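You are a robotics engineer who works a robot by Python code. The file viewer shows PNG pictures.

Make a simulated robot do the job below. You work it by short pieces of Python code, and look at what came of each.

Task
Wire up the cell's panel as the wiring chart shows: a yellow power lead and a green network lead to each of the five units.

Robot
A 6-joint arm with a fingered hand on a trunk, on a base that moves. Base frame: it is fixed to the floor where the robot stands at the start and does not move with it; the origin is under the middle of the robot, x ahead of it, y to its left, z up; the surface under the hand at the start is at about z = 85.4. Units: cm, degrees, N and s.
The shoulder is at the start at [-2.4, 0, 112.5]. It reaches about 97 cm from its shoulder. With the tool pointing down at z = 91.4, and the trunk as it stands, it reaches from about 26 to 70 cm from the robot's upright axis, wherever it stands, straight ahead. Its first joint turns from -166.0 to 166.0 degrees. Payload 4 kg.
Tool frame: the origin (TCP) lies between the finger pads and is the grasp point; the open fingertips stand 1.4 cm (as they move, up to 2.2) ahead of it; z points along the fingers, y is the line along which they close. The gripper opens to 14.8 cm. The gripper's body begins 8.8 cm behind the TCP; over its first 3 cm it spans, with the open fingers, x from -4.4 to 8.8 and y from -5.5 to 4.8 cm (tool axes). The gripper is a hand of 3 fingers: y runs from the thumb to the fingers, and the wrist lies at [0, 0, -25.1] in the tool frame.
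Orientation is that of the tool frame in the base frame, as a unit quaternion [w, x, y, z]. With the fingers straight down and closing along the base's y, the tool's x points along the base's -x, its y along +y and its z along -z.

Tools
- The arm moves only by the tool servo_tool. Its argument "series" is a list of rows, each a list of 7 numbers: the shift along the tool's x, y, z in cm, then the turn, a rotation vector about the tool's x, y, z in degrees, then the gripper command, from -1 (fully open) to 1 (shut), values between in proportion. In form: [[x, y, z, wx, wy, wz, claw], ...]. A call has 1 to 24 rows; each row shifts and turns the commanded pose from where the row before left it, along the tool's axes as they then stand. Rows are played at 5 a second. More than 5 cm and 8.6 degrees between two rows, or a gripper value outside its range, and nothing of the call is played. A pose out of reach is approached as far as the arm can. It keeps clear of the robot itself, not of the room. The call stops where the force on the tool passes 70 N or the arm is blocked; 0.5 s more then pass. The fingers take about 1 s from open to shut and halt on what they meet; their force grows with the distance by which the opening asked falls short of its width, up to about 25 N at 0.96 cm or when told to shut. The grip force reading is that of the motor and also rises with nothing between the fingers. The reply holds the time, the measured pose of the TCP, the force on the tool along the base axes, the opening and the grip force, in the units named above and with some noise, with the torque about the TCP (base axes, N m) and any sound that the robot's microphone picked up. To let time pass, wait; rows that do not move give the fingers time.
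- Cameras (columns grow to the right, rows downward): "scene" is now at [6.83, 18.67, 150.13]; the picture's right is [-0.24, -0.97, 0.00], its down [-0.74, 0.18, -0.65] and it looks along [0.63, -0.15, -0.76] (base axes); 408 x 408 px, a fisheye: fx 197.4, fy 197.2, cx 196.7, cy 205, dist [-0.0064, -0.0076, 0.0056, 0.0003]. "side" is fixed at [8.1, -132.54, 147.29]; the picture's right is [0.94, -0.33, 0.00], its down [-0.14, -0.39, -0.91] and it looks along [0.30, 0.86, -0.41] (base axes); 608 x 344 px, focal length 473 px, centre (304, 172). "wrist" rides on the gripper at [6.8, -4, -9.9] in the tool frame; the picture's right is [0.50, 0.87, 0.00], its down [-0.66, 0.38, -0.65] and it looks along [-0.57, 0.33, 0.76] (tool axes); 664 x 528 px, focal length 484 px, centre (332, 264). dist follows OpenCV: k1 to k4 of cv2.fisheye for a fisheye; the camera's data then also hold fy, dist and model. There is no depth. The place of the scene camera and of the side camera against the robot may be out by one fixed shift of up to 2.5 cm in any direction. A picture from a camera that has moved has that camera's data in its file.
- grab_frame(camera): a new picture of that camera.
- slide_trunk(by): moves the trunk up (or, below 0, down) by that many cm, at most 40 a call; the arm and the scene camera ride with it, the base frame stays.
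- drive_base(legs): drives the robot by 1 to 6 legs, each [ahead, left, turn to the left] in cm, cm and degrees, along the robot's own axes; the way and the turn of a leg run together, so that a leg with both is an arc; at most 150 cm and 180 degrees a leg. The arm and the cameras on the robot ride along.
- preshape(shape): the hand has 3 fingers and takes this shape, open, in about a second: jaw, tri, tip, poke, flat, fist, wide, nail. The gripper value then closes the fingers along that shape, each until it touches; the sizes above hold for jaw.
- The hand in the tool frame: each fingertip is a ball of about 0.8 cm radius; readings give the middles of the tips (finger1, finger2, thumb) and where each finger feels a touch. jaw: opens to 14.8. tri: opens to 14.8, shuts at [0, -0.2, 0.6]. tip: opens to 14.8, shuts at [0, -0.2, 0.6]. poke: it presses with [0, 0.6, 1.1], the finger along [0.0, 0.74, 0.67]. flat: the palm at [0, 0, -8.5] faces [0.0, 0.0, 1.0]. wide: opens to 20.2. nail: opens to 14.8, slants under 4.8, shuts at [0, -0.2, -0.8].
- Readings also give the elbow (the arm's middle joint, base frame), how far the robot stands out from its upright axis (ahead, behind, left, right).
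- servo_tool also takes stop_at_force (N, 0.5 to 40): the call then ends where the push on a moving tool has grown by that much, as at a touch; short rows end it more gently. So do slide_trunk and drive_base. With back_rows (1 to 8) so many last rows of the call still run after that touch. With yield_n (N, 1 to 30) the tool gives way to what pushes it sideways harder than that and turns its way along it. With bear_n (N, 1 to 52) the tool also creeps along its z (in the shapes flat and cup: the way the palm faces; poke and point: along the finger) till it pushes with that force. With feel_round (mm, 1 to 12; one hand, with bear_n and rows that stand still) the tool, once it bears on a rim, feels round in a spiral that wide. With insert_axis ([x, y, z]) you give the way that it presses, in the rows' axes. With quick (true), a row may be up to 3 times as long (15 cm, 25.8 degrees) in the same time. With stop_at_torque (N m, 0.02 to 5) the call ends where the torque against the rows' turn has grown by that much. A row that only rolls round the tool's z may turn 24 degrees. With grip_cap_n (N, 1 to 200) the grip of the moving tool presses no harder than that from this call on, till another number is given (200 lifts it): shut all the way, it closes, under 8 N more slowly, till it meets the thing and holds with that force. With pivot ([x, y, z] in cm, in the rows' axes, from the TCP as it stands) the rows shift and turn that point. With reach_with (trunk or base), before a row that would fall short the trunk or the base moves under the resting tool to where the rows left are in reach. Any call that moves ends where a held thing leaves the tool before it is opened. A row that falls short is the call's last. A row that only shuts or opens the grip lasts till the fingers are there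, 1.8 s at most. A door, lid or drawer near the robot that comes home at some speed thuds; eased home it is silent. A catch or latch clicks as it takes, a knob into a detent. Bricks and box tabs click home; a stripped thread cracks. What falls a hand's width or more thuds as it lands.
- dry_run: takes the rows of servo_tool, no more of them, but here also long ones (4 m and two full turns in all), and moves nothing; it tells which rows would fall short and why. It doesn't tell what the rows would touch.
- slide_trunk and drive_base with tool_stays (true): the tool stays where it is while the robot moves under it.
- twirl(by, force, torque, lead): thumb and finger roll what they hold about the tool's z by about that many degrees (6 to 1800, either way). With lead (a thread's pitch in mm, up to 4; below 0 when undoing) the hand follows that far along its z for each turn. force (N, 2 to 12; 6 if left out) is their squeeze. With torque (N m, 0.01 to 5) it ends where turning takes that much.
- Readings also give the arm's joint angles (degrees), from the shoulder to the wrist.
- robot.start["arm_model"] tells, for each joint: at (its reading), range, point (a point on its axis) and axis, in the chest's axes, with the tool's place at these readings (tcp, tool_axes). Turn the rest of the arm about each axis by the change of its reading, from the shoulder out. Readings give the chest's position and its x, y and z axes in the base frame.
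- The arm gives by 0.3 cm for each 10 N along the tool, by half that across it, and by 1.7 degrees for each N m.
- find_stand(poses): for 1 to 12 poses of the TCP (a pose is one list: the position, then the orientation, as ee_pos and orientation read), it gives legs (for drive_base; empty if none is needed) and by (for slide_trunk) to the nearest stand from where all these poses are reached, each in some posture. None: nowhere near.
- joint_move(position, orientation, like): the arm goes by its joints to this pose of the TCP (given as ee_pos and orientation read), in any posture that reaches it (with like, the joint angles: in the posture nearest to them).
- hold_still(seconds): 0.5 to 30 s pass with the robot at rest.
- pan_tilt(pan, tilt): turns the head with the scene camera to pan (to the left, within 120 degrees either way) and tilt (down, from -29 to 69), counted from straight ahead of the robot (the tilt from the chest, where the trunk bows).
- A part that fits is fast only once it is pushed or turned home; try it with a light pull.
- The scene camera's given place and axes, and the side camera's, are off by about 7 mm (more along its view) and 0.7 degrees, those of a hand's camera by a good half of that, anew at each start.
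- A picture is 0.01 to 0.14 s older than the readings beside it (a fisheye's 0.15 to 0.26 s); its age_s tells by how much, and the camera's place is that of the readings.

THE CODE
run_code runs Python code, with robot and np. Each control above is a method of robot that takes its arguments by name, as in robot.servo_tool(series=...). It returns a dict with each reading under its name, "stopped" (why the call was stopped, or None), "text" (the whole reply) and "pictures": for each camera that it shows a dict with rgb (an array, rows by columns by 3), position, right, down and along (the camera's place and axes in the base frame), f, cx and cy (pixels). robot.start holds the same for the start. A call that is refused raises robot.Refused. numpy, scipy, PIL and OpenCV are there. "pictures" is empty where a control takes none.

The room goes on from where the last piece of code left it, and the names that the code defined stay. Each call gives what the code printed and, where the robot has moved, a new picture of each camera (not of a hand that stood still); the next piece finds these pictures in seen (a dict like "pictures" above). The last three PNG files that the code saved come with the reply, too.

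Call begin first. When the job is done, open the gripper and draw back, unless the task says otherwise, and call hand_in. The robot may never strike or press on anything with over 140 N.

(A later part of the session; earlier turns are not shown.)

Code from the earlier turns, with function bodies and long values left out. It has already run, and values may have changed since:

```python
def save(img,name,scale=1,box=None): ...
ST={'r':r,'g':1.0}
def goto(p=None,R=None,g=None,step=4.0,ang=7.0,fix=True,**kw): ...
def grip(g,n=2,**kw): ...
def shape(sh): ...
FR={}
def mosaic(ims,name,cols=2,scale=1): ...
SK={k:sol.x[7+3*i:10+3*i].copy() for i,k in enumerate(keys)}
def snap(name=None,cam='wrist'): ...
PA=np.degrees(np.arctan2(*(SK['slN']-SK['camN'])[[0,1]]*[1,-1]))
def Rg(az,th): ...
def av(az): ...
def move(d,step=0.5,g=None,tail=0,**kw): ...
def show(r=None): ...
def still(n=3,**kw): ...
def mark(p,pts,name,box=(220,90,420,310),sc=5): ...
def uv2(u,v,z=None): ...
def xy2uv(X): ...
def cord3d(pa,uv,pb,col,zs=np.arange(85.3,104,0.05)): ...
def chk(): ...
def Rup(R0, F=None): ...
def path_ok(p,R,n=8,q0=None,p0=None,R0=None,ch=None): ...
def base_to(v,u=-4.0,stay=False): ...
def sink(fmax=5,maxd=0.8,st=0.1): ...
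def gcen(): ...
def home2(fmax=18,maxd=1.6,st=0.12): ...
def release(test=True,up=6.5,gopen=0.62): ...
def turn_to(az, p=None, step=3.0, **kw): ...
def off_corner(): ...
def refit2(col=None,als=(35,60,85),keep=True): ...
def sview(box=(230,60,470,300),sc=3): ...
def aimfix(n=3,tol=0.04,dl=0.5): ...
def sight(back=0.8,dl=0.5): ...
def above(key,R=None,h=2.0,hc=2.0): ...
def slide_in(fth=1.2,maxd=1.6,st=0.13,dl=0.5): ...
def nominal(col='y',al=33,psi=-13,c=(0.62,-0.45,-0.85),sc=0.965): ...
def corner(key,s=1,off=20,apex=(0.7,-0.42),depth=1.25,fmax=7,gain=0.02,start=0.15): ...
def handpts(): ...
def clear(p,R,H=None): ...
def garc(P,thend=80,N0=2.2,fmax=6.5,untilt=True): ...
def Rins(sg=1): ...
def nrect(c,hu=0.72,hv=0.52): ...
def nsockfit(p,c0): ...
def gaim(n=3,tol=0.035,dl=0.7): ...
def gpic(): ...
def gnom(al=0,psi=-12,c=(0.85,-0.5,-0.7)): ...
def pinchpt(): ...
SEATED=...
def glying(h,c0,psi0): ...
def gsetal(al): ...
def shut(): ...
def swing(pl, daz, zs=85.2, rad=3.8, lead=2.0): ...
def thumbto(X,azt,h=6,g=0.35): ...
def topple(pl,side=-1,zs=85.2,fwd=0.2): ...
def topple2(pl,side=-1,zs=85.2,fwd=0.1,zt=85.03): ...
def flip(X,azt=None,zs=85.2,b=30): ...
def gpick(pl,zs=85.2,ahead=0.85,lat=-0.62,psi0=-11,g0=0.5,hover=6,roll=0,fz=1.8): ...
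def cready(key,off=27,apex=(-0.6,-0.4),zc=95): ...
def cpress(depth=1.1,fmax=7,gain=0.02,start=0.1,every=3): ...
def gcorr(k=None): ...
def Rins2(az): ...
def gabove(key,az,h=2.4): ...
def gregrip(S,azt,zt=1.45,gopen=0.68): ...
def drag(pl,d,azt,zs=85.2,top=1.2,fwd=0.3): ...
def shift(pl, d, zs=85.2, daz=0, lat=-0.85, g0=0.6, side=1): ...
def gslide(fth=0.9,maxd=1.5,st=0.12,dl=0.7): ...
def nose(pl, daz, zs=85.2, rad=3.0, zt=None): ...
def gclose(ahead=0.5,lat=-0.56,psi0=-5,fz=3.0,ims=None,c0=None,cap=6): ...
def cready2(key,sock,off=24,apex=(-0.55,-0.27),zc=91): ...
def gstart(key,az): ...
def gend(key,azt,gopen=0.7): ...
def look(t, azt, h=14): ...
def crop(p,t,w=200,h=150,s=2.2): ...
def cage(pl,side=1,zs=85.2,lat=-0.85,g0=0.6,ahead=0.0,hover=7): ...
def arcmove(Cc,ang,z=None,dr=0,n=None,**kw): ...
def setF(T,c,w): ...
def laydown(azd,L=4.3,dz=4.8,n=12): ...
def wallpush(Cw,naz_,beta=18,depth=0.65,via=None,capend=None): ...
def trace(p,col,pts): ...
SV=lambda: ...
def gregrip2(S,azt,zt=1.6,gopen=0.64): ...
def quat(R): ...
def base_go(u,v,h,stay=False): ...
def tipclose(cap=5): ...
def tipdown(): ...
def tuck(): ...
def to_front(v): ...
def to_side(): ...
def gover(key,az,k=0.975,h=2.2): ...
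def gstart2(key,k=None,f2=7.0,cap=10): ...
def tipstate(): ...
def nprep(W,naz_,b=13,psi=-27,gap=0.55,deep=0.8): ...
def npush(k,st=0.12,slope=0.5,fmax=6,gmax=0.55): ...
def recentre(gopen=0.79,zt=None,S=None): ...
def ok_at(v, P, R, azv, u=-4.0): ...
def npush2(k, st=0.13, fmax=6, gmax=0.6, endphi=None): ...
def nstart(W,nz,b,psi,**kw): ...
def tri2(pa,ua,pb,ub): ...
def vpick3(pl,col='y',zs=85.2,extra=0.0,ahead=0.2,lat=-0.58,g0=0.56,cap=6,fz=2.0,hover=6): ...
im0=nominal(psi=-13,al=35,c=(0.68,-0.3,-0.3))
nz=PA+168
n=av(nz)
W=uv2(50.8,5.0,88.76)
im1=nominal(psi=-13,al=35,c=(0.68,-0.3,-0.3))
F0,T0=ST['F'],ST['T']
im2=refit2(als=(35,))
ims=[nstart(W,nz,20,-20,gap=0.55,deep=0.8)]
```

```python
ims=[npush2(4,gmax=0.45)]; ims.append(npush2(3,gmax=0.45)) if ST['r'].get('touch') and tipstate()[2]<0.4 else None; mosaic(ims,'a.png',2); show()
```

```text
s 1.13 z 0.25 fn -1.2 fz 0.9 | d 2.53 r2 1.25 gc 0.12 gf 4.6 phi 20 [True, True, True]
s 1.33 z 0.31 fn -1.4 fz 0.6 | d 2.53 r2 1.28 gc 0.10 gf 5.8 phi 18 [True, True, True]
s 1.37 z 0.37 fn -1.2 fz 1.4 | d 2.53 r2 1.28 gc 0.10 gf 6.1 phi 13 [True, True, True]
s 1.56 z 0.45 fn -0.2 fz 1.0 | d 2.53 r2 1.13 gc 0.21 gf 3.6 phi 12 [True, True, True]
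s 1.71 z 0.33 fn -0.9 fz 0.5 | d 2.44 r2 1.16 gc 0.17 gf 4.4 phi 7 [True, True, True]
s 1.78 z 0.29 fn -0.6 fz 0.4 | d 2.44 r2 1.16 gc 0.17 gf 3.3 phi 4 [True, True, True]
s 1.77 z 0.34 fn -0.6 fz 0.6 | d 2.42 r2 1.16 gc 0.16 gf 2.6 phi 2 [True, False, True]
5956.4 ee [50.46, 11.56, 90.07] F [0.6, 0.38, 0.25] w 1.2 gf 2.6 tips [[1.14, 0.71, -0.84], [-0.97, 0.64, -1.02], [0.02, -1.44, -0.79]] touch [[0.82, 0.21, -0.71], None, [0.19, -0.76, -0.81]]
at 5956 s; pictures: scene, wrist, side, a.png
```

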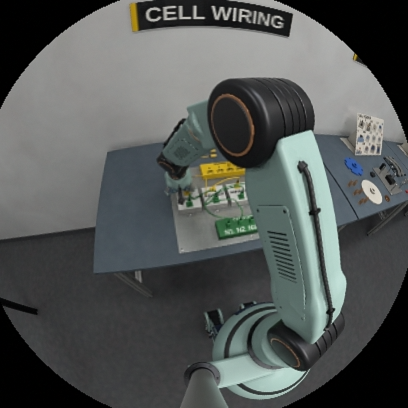

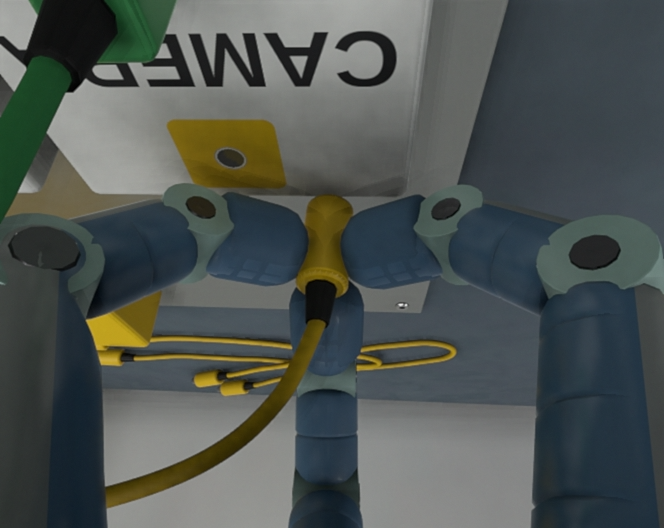

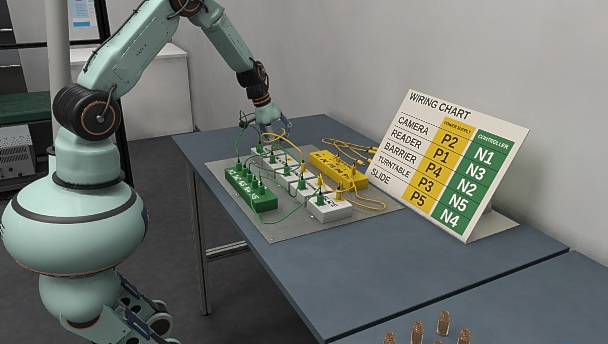

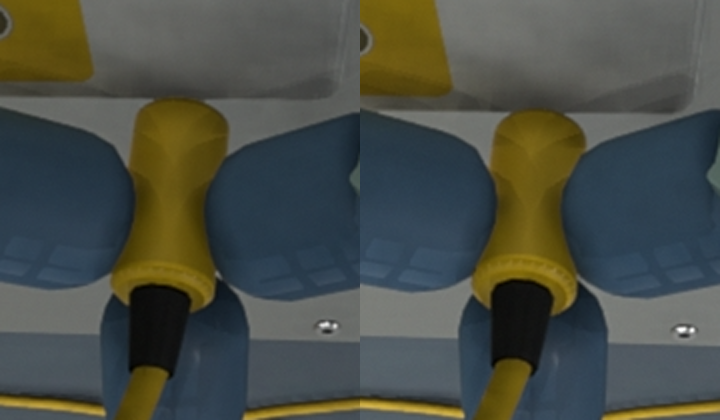

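```python
grip(0.95,3,grip_cap_n=6); show()
ims=[npush2(4,gmax=0.4,fmax=5)]; move(-n*1.2,0.2,tail=2); chk(); move([0,0,3],0.6,tail=1); ims.append(refit2(als=(75,90),keep=False)); mosaic(ims,'a.png',2); show()
```

```text
5957.1 ee [50.46, 11.56, 90.07] F [0.12, 0.05, 0.09] w 1.16 gf 2.4 tips [[1.2, 0.72, -0.95], [-1.06, 0.57, -0.88], [0.02, -1.44, -0.79]] touch [[0.86, 0.17, -0.83], None, [0.18, -0.88, -0.88]]
s 2.04 z 0.47 fn -0.8 fz 0.3 | d 2.42 r2 1.20 gc 0.14 gf 2.9 phi 2 [True, False, True]
s 2.12 z 0.43 fn -0.3 fz -0.1 | d 2.42 r2 1.20 gc 0.14 gf 3.4 phi -4 [True, False, True]
s 2.19 z 0.43 fn -0.4 fz 0.2 | d 2.38 r2 1.21 gc 0.09 gf 3.0 phi -6 [True, False, True]
s 2.50 z 0.41 fn -0.4 fz -0.1 | d 2.38 r2 1.21 gc 0.09 gf 3.9 phi -8 [True, False, True]
alpha 83 psi 25 rms 0.20 k 0.974 T [0.4  0.06 2.06] c [ 0.15 -0.06 -0.09] gcen [ 0.02 -0.13]
5963.8 ee [51.09, 11.68, 93.13] F [0.4, 1.2, -0.2] w 1.22 gf 2.9 tips [[1.01, 0.72, -0.92], [-1.02, 0.65, -1.07], [0.02, -1.44, -0.79]] touch [[0.63, 0.15, -0.72], None, [0.08, -0.81, -0.78]]
at 5964 s; pictures: scene, wrist, side, a.png
```

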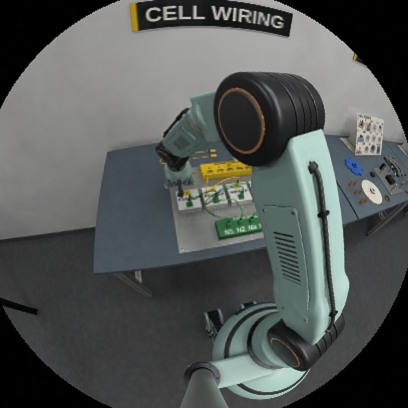

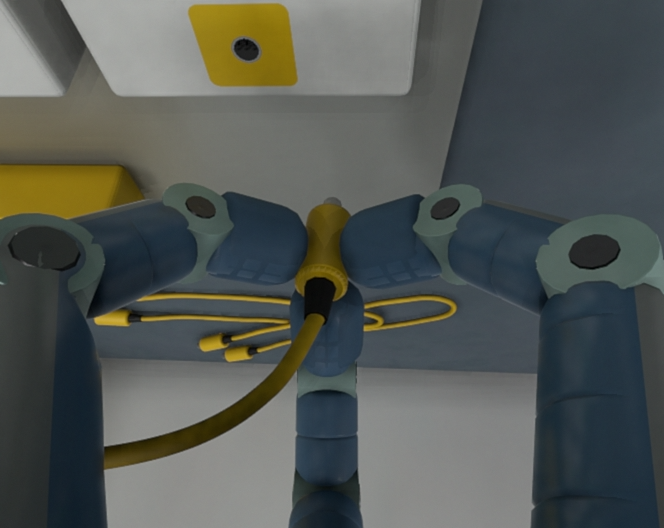

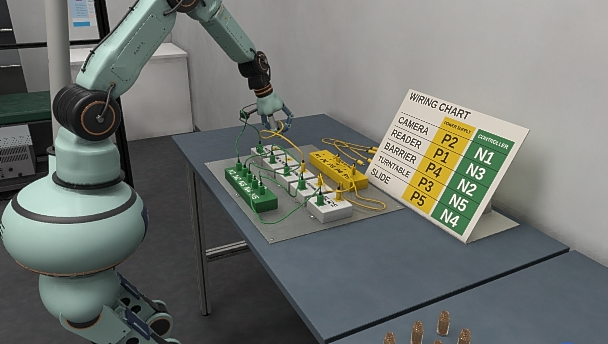

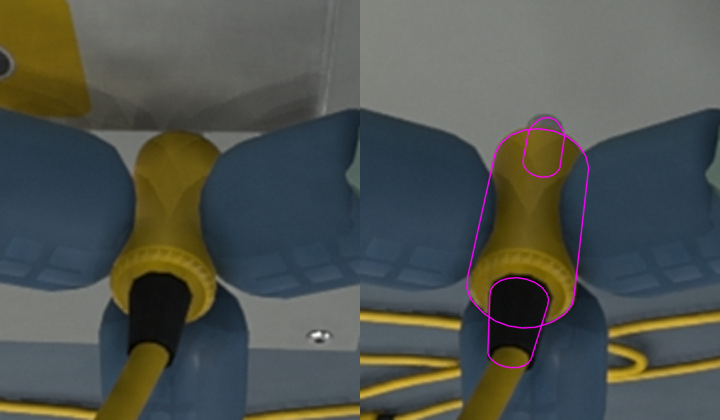

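```python
grip(1.0,3,grip_cap_n=7); show(); chk()
goto(uv2(54,2,96),Rg(PA+232,0),step=1.0,ang=4); chk()
goto(uv2(58,-10,98),Rg(PA+200,0),step=1.0,ang=5,stop_at_force=2); chk()
ims=[refit2(als=(80,90))]
goto(uv2(59,-18,99),Rg(PA+185,0),step=1.0,ang=5,stop_at_force=2); chk(); still(2); FR['c1']=snap()
mosaic(ims,'a.png',2); show(); save(sview((260,100,400,220),6),'b.png')
```

```text
5964.6 ee [51.09, 11.68, 93.11] F [0.1, -0.11, -0.07] w 1.22 gf 3.0 tips [[1.01, 0.72, -0.92], [-1.02, 0.65, -1.07], [0.02, -1.44, -0.79]] touch [[0.66, 0.11, -0.74], None, [0.1, -0.82, -0.79]]
alpha -33 psi -29 rms 0.41 k 1.024 T [ 4.7  -2.55 -4.17] c [ 3.04 -1.61 -2.93] gcen [ 0.21 -0.03]
5976.2 ee [60.85, -9.94, 98.96] F [-0.01, -0.03, -0.15] w 0.96 gf 7.3 tips [[0.93, 0.69, -0.82], [-0.89, 0.51, -1.03], [-0.07, -1.32, -0.9]] touch [[0.63, 0.32, -0.68], [-0.39, 0.16, -0.96], [0.15, -0.76, -0.81]]
at 5976 s; pictures: scene, wrist, side, a.png, b.png
```

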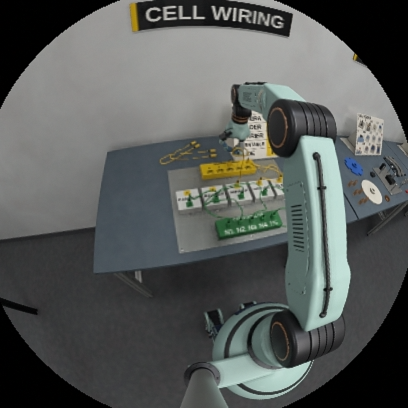

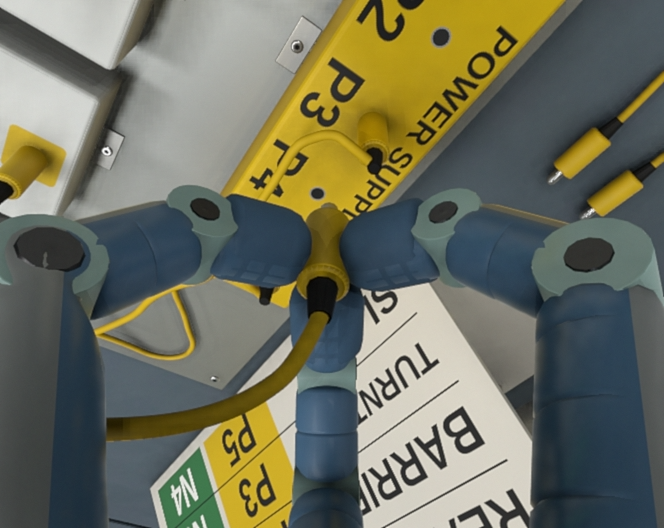

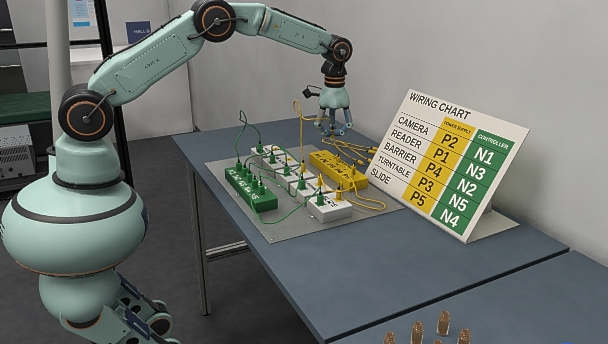

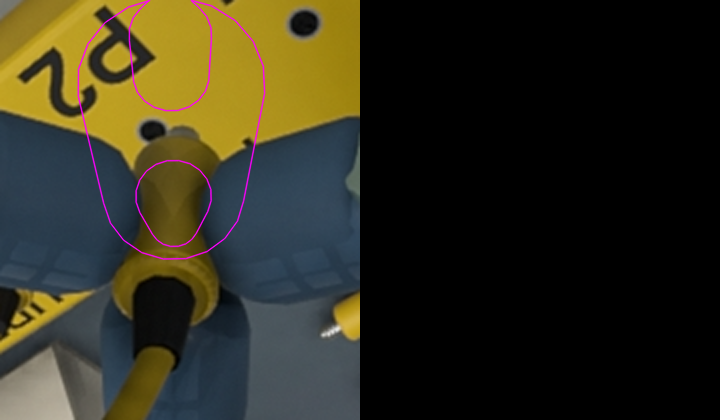

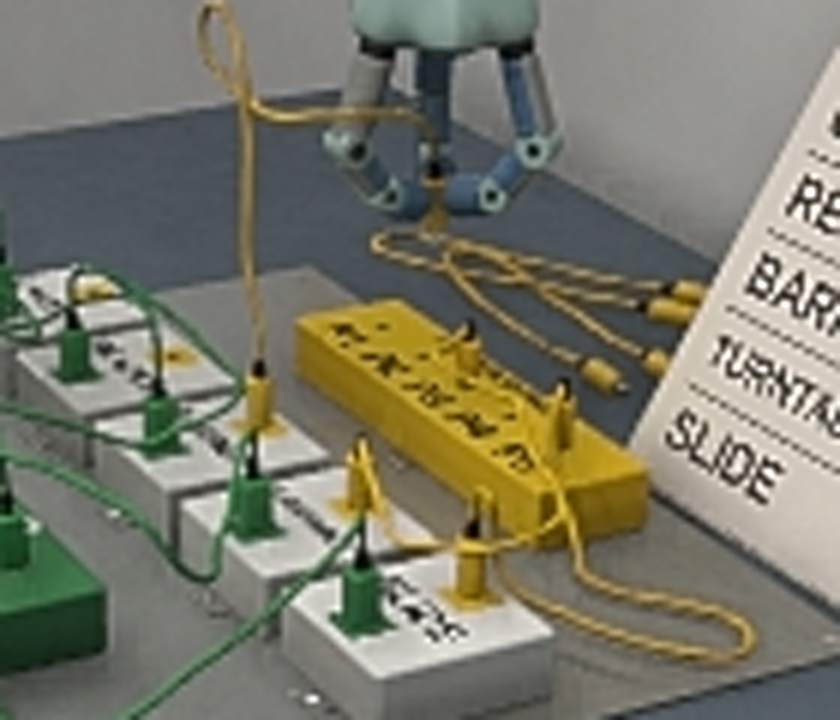

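```python
goto(uv2(52.5,-6,99),step=1.5); still(2); ST['s']=1
im0=refit2(als=(80,90),keep=False)
R=Rup(Rg(PA+180,0)); P=SK['P4']-R@ST['T']; print(np.degrees(np.arccos(-R[2,2])),clear(P,R),clear(P-[0,0,0.5],R),path_ok(P+[0,0,1],R)[0])
save(im0,'a.png')
```

```text
alpha 86 psi 55 rms 0.07 k 0.998 T [ 0.32 -0.01  1.89] c [ 0.23 -0.13 -0.33] gcen [ 0.09 -0.15]
3.7608128255347566 (np.float64(0.6101412925596441), 'P5_12') (np.float64(0.4277038761725285), 'P5_12') 41.74512448286893
at 5979 s; pictures: scene, wrist, side, a.png
```

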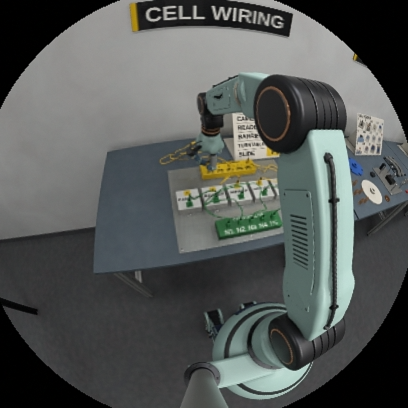

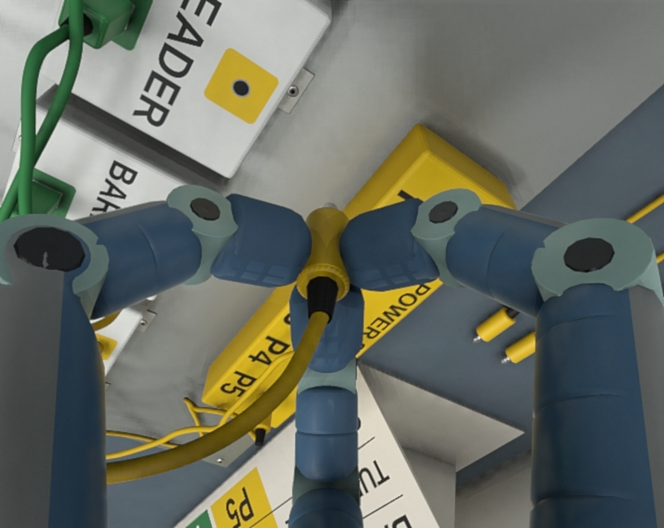

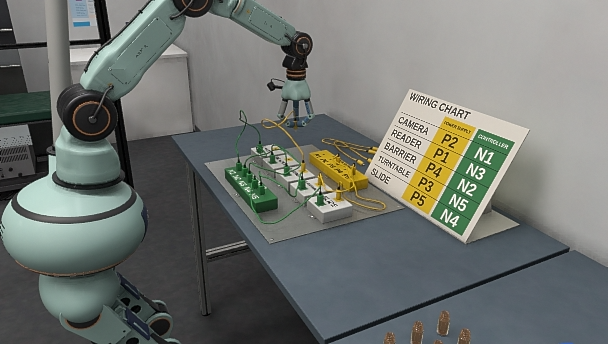

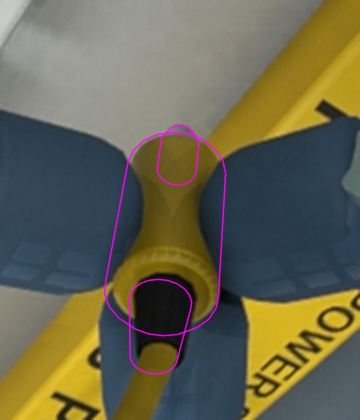

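```python
ims=[above('P4',Rg(PA+180,0),h=2.2,hc=7)]; mosaic(ims,'a.png',2); show()
```

```text
socket off [-0.07  0.28 -0.  ]
5984.4 ee [63.74, -14.23, 92.93] F [0.18, 0.08, 0.02] w 0.95 gf 6.9 tips [[0.93, 0.69, -0.82], [-0.89, 0.51, -1.03], [-0.07, -1.32, -0.9]] touch [[0.67, 0.28, -0.72], [-0.43, 0.23, -0.94], [0.04, -0.82, -0.78]]
at 5984 s; pictures: scene, wrist, side, a.png
```

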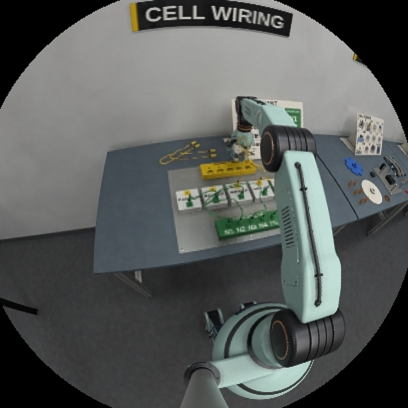

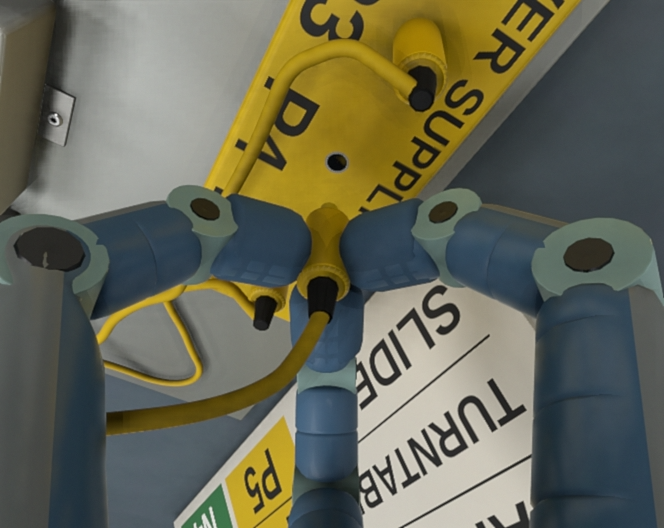

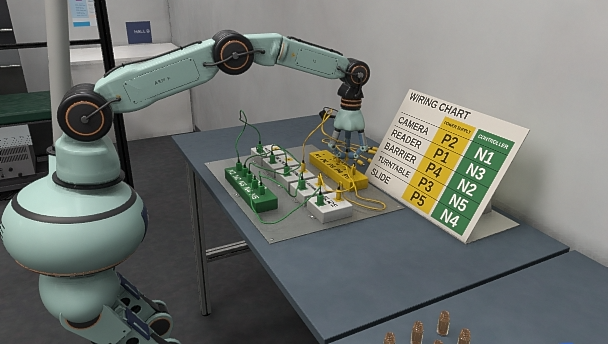

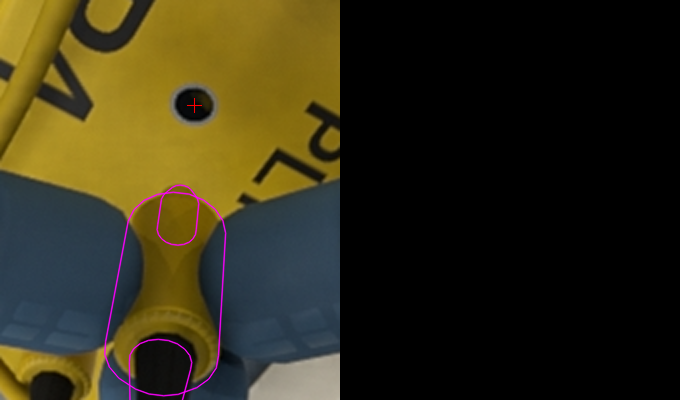

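```python
sight(); ims=[aimfix()]; show(); ims.append(slide_in()); ims.append(sink(4)); mosaic(ims,'a.png',3); print(tipstate())
```

```text
aim err [ 0.2  -0.03] fit 0.15
aim err [0.01 0.02] fit 0.17
5988.3 ee [63.51, -13.57, 91.93] F [0.25, -0.17, -0.02] w 0.95 gf 6.9 tips [[0.93, 0.69, -0.82], [-0.89, 0.51, -1.03], [-0.07, -1.32, -0.9]] touch [[0.76, 0.26, -0.74], [-0.42, 0.21, -0.91], [0.14, -0.78, -0.79]]
0.39 [-0.1  0.2 -0.4]; 0.21 [ 0.   0.2 -0.2]; 0.23 [0.7 0.  0.5]; 0.09 [0.  0.1 1. ]; -0.08 [-0.   0.3  2.1]
-0.23 [0.4 0.7 3.3]; -0.27 [0.2 0.8 4. ]
5996.4 ee [63.63, -13.95, 90.39] F [0.12, 0.65, 4.07] w 0.94 gf 6.6 tips [[0.93, 0.69, -0.82], [-0.89, 0.51, -1.03], [-0.07, -1.32, -0.9]] touch [[0.7, 0.28, -0.64], [-0.37, 0.29, -0.87], [0.09, -0.8, -0.84]]
(np.float64(2.24501670372405), np.float64(1.0257680049601858), np.float64(0.15565294405152091))
at 5996 s; pictures: scene, wrist, side, a.png
```

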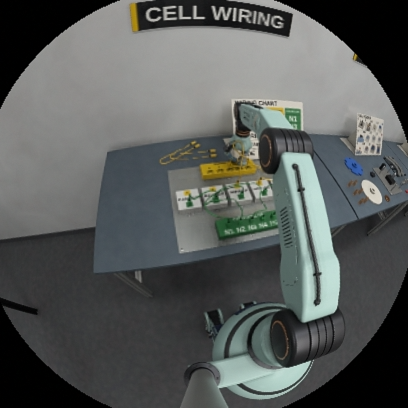

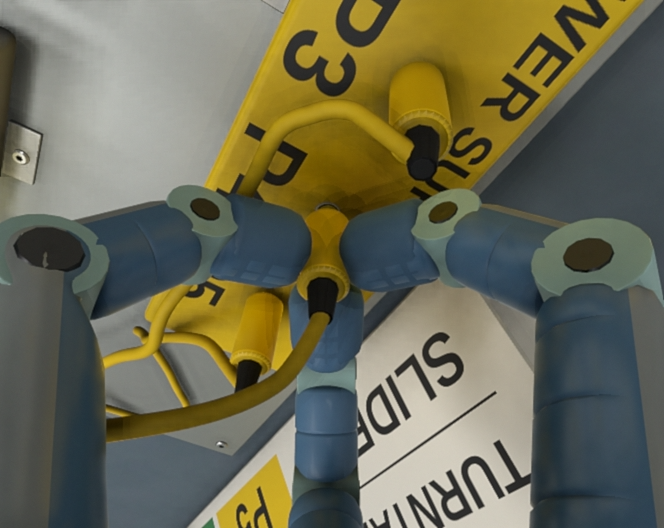

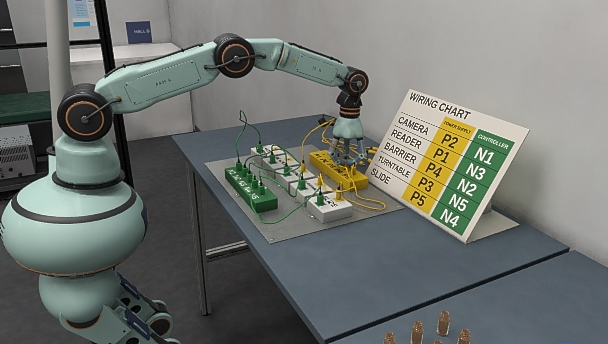

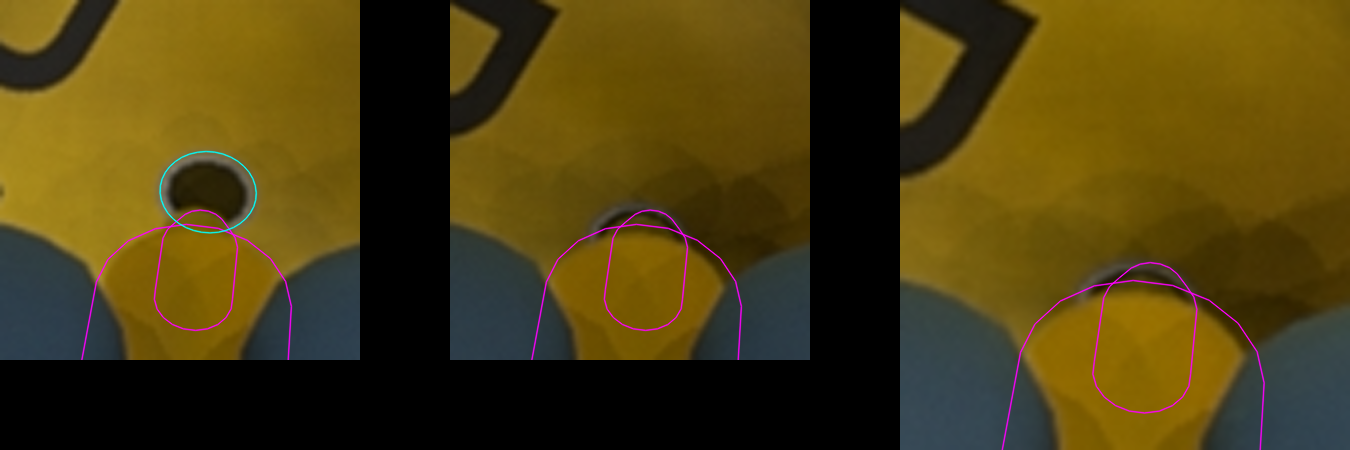

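```python
grip(1.0,3,grip_cap_n=17); show(); print(gcen())
h=home2(); save(mark(snap(),[],None,(250,160,410,350),3),'a.png'); print(h)
```

```text
5997.1 ee [63.68, -13.87, 90.59] F [0.33, 0.93, 3.6] w 0.91 gf 17.1 tips [[0.98, 0.84, -0.79], [-0.89, 0.51, -1.03], [0.01, -1.23, -0.72]] touch [[0.73, 0.33, -0.34], [-0.38, 0.23, -0.45], [0.19, -0.75, -0.67]]
(array([ 0.17, -0.04]), np.float64(1.1974319871410575))
1.72 [0.2 0.2 5.1] d0.1; 1.67 [-1.6 -0.1  5.7] d0.1; 1.64 [-0.2  1.   7. ] d0.1; 1.55 [0.  0.2 8.9] d0.1; 1.52 [ 0.1 -0.2  9.8] d0.1; 1.42 [-0.2 -0.4 11.6] d0.1; 1.24 [ 0.2 -0.4 10.4] d0.1; 1.05 [0.4 1.1 9.5] d0.1['heard: snap']; 1.07 [ 0.3 -0.1 10.4] d0.1; 1.06 [ 0.2 -0.2 12.4] d0.1; 1.03 [-0.2 -0.3 16. ] d0.1
6007.0 ee [63.59, -13.91, 89.79] F [-0.22, -0.33, 16.0] w 1.02 gf 16.7 tips [[0.99, 0.82, -0.92], [-0.89, 0.45, -1.08], [-0.03, -1.18, -0.87]] touch [[0.83, 0.21, -0.38], [-0.44, 0.22, -0.49], [0.15, -0.75, -0.61]]
True
at 6007 s; pictures: scene, wrist, side, a.png
```

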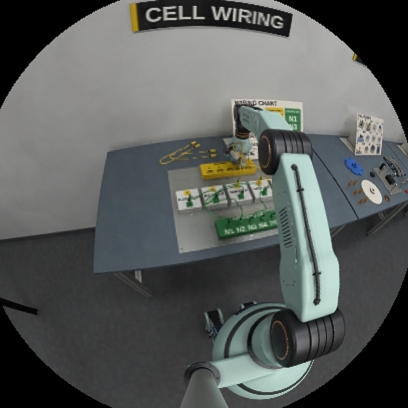

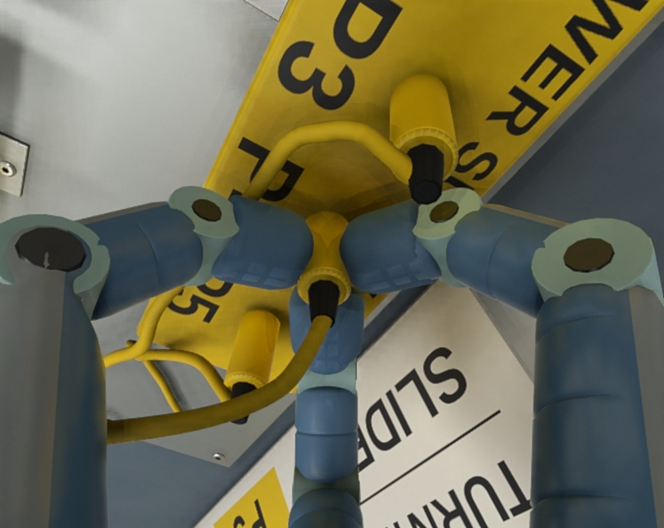

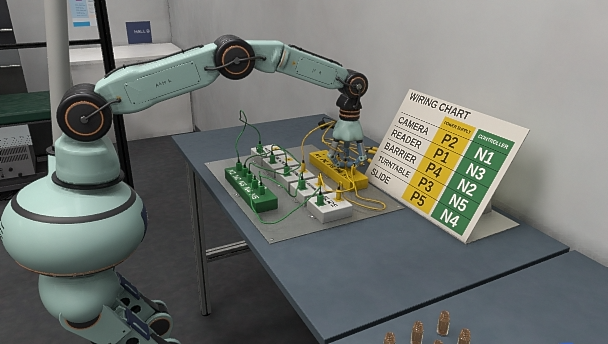

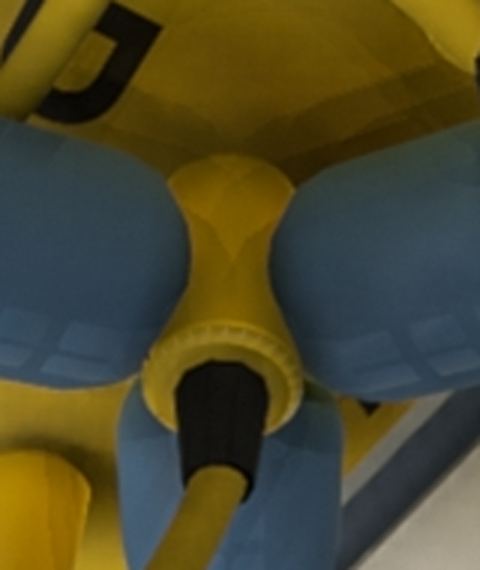

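```python
ok=release(up=4.5,gopen=0.72); print(ok)
if ok: SEATED.append('P4')
a=snap()['rgb']; grip(0.3,3); r=move([0,0,6],0.8,stop_at_force=1.5,tail=2); b=snap()['rgb']
r=goto(uv2(57,-20,110),step=1,stop_at_force=1.5)
mosaic([a,b],'a.png',2); save(sview((240,90,400,230),5),'b.png'); show()
```

```text
pull 1.12 [-0.06  0.   -3.02]
6017.1 ee [63.8, -13.87, 94.42] F [-0.06, 0.04, -0.17] w 2.08 gf 0.0 tips [[1.63, 0.85, -0.87], [-1.64, 0.88, -0.78], [0.04, -1.93, -0.79]] touch None
True
6026.1 ee [58.92, -12.14, 110.04] F [-0.8, 0.3, 0.6] w 5.14 gf 0.1 tips [[2.94, 1.76, -0.56], [-2.95, 1.69, -0.6], [0.01, -3.27, -0.65]] touch None
at 6026 s; pictures: scene, wrist, side, a.png, b.png
```

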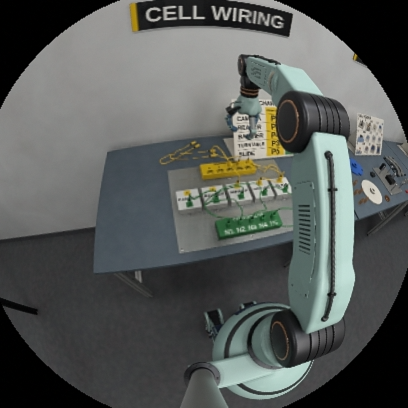

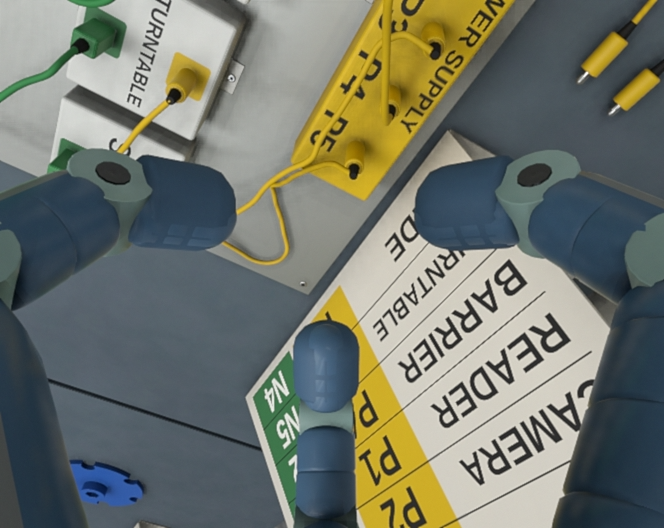

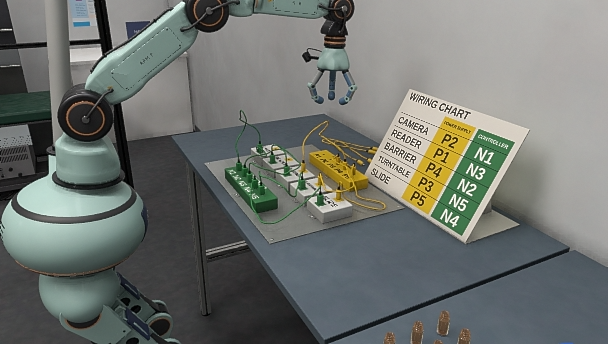

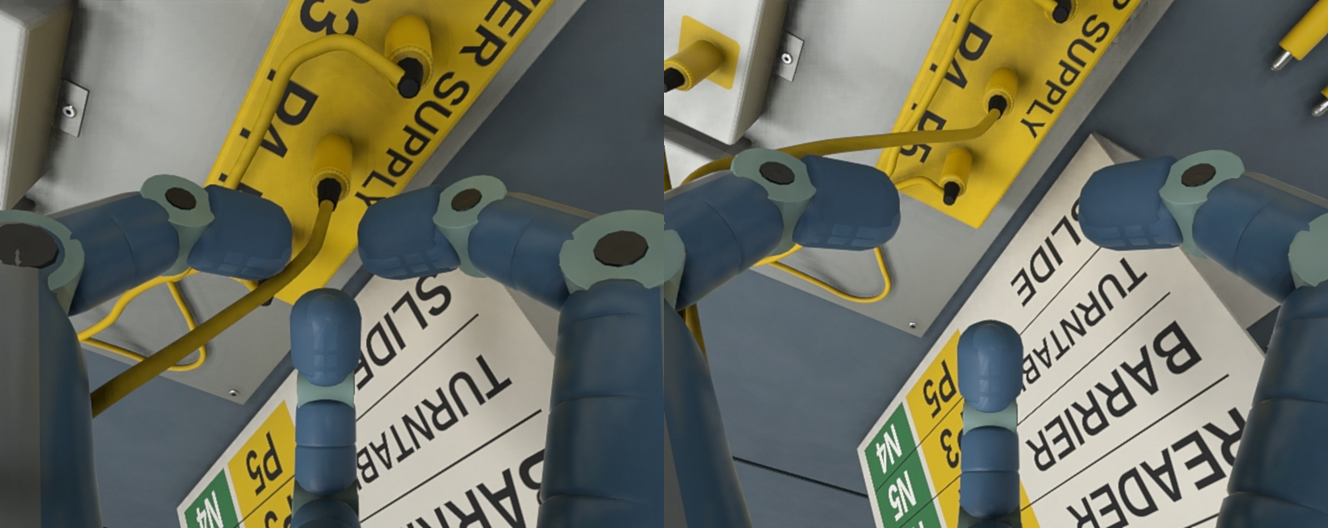

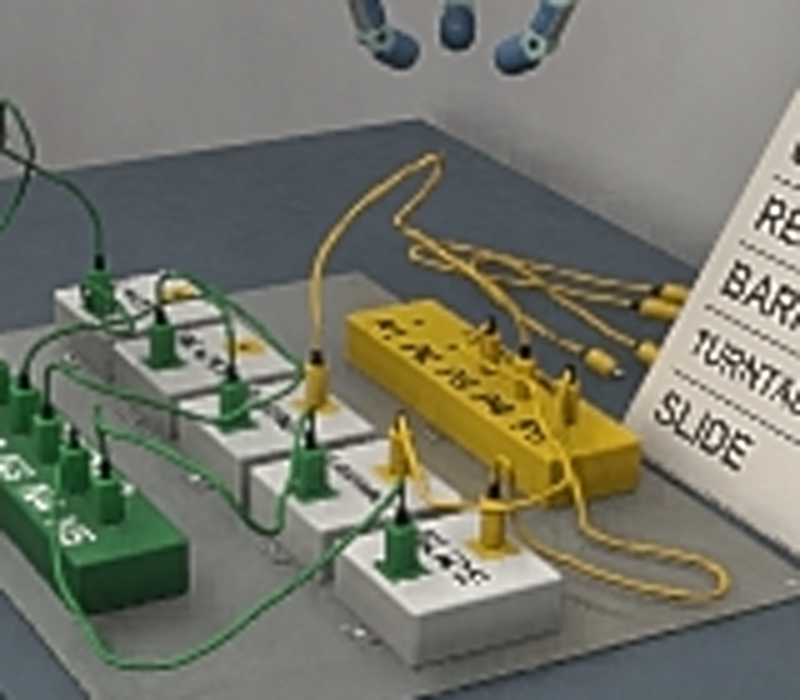

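```python
move([0,0,4],2)
pa=look(uv2(56,-15,99),PA+262,13); FR['c1']=pa; pb=look(uv2(56,-15,99),PA+160,13); FR['c2']=pb
save(pa['rgb'],'a.png'); save(pb['rgb'],'b.png')
```

```text
at 6035 s; pictures: scene, wrist, side, a.png, b.png
```

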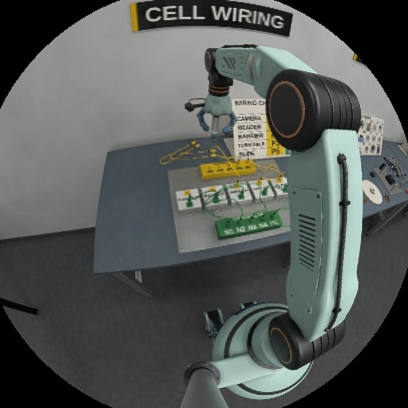

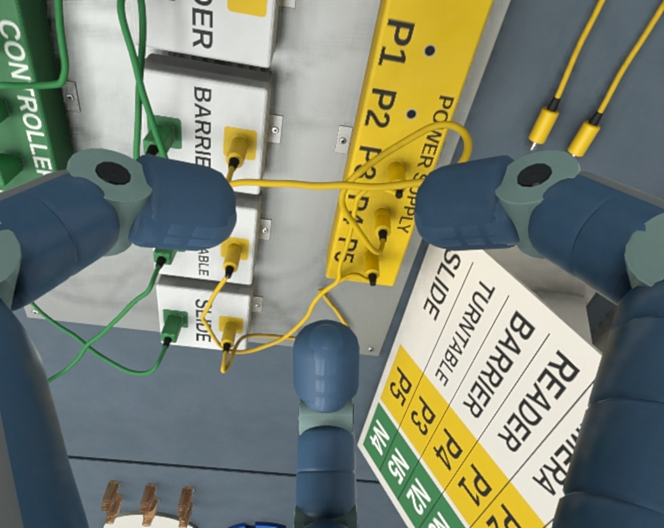

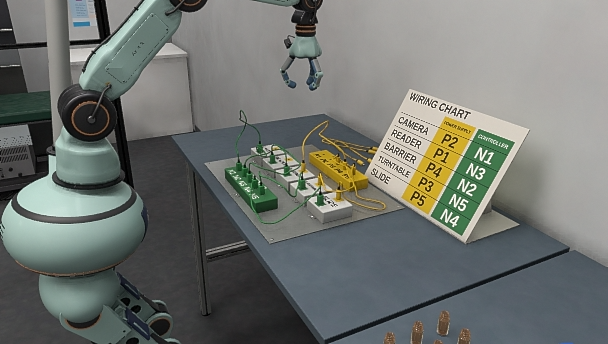

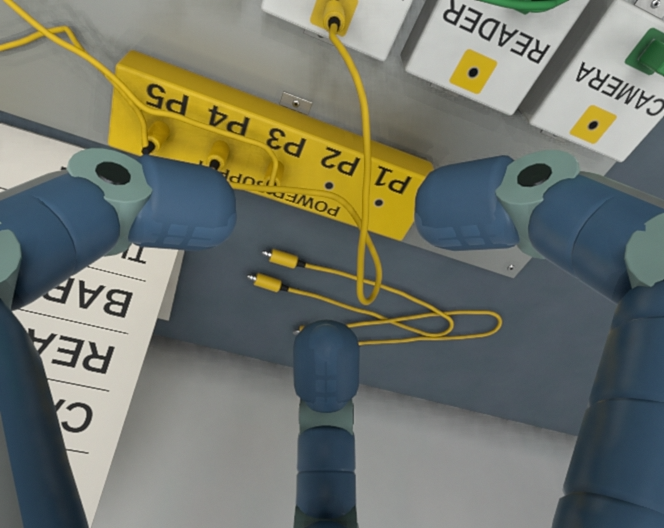

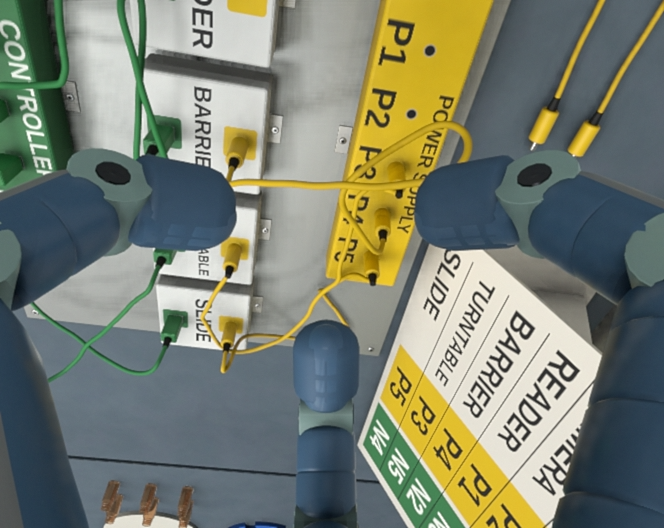

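```python
for uv in trace(pb,'y',[(260,183),(290,184),(320,185),(465,140),(469,160)]):
    print(np.round(uv),[(np.round(xy2uv(np.array(x)),1).tolist(),x[2],w) for x,w in cord3d(pb,uv,pa,'y') if x[2]>93 and w<1.5])
for uv in [(350,62),(364,100),(364,250),(362,285),(370,302),(379,280)]:
    print(np.round(uv),[(np.round(xy2uv(np.array(x)),1).tolist(),x[2],w) for x,w in cord3d(pa,uv,pb,'y',zs=np.arange(92,108,0.05)) if x[2]>93 and w<1.5])
```

```text
[261. 182.] [([51.5, -15.0], 97.97, np.float64(0.65))]
[290. 184.] []
[320. 185.] []
[466. 140.] [([62.3, -10.7], 97.55, np.float64(1.1)), ([61.6, -9.9], 99.32, np.float64(0.35)), ([60.6, -8.7], 102.02, np.float64(0.35)), ([60.3, -8.3], 103.0, np.float64(0.65)), ([59.9, -7.9], 103.8, np.float64(0.3))]
[465. 157.] [([63.0, -12.1], 96.65, np.float64(0.85)), ([61.8, -10.6], 99.72, np.float64(1.35)), ([60.7, -9.4], 102.32, np.float64(0.65)), ([60.1, -8.6], 103.95, np.float64(0.1))]
[350  62] [([49.5, -16.7], 95.75, np.float64(0.3))]
[364 100] [([50.6, -15.5], 97.35, np.float64(0.5))]
[364 250] []
[362 285] [([62.1, -10.5], 98.25, np.float64(0.4))]
[370 302] [([61.5, -10.3], 100.37, np.float64(0.7)), ([58.2, -12.0], 104.0, np.float64(1.3)), ([55.0, -13.7], 107.55, np.float64(0.6))]
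[379 280] [([61.1, -9.7], 98.42, np.float64(0.45))]
at 6035 s; pictures: none, as the robot has not moved
```

```python
X=uv2(57.5,-12.1,100.3); azt=PA+112; R=Rg(azt,0); shape('tip'); grip(0.4,4,grip_cap_n=6)
P=X-R@[0,-0.7,0]; turn_to(azt,P+[0,0,6]); still(2); ims=[mark(snap(),[(X,(255,0,0))],None,(160,20,500,400),1.4)]
goto(P+[0,0,-1.3],R,step=0.8,stop_at_force=2); still(2); ims.append(mark(snap(),[(X,(255,0,0))],None,(160,20,500,400),1.4))
mosaic(ims,'a.png',2); save(sview((250,80,390,200),5),'b.png'); show()
```

```text
goto err 0.3457409642588982 0.5104737152223179
6045.1 ee [58.73, -5.07, 99.27] F [0.27, -0.52, -0.17] w 4.15 gf 0.0 tips [[2.61, 1.52, 0.55], [-2.58, 1.49, 0.6], [0.05, -3.06, 0.63]] touch None
at 6045 s; pictures: scene, wrist, side, a.png, b.png
```

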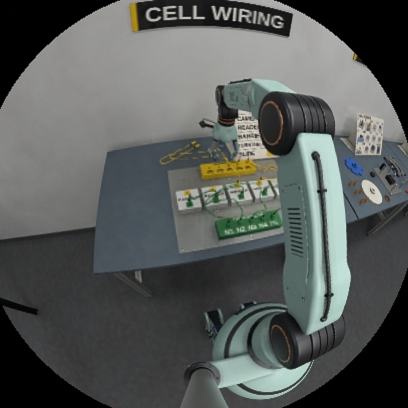

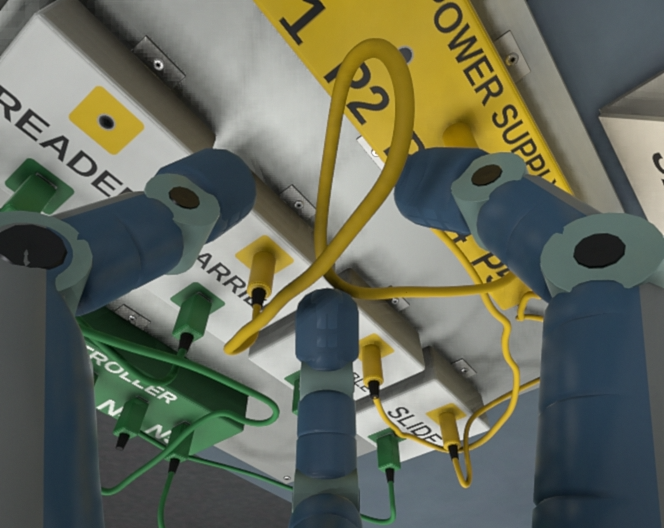

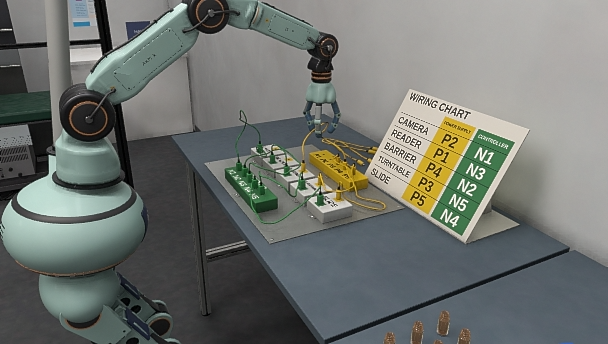

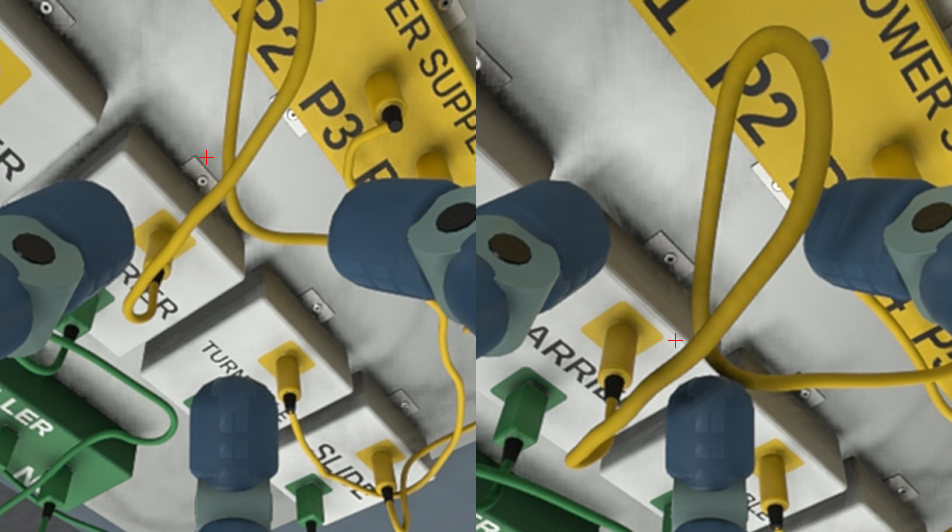

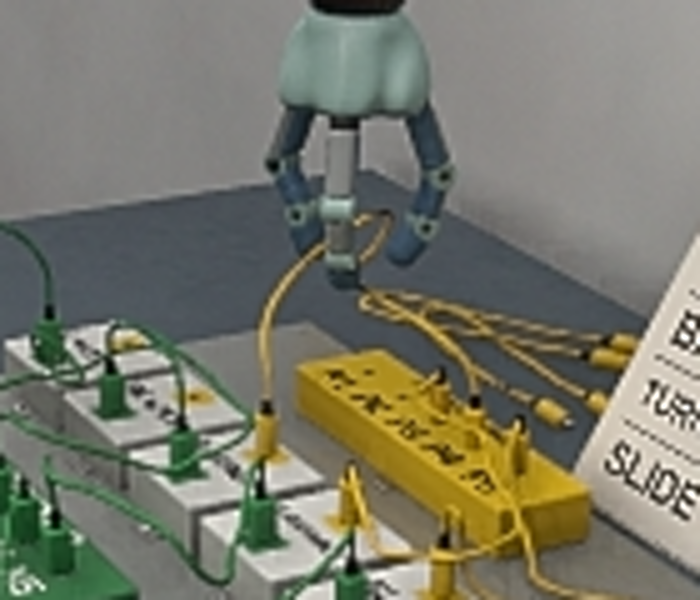

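```python
grip(0.7,2); grip(1.0,4,grip_cap_n=5); ims=[]
for u,v,z,a in [(56.5,-18,102,95),(55,-24,102,75),(53.5,-29,99,55),(53,-32,95.5,40)]:
    r=goto(uv2(u,v,z),Rg(PA+a,0),step=0.8,stop_at_force=2.5); print(np.round(r['contact_force'],1))
    ims.append(sview((260,90,400,220),3.2))
    if r['stopped']: break
mosaic(ims,'a.png',2); show()
```

```text
[ 0.3 -0.2  0. ]
[-0.9  0.2  0.6]
[ 0.3 -0.3 -0.2]
[-0.1  0.7 -0.8]
6059.2 ee [56.81, -24.68, 95.36] F [-0.1, 0.7, -0.8] w 0.0 gf 4.9 tips [[0.56, 0.43, 0.73], [-0.57, 0.38, 0.89], [-0.08, -0.49, 0.77]] touch None
at 6059 s; pictures: scene, wrist, side, a.png
```

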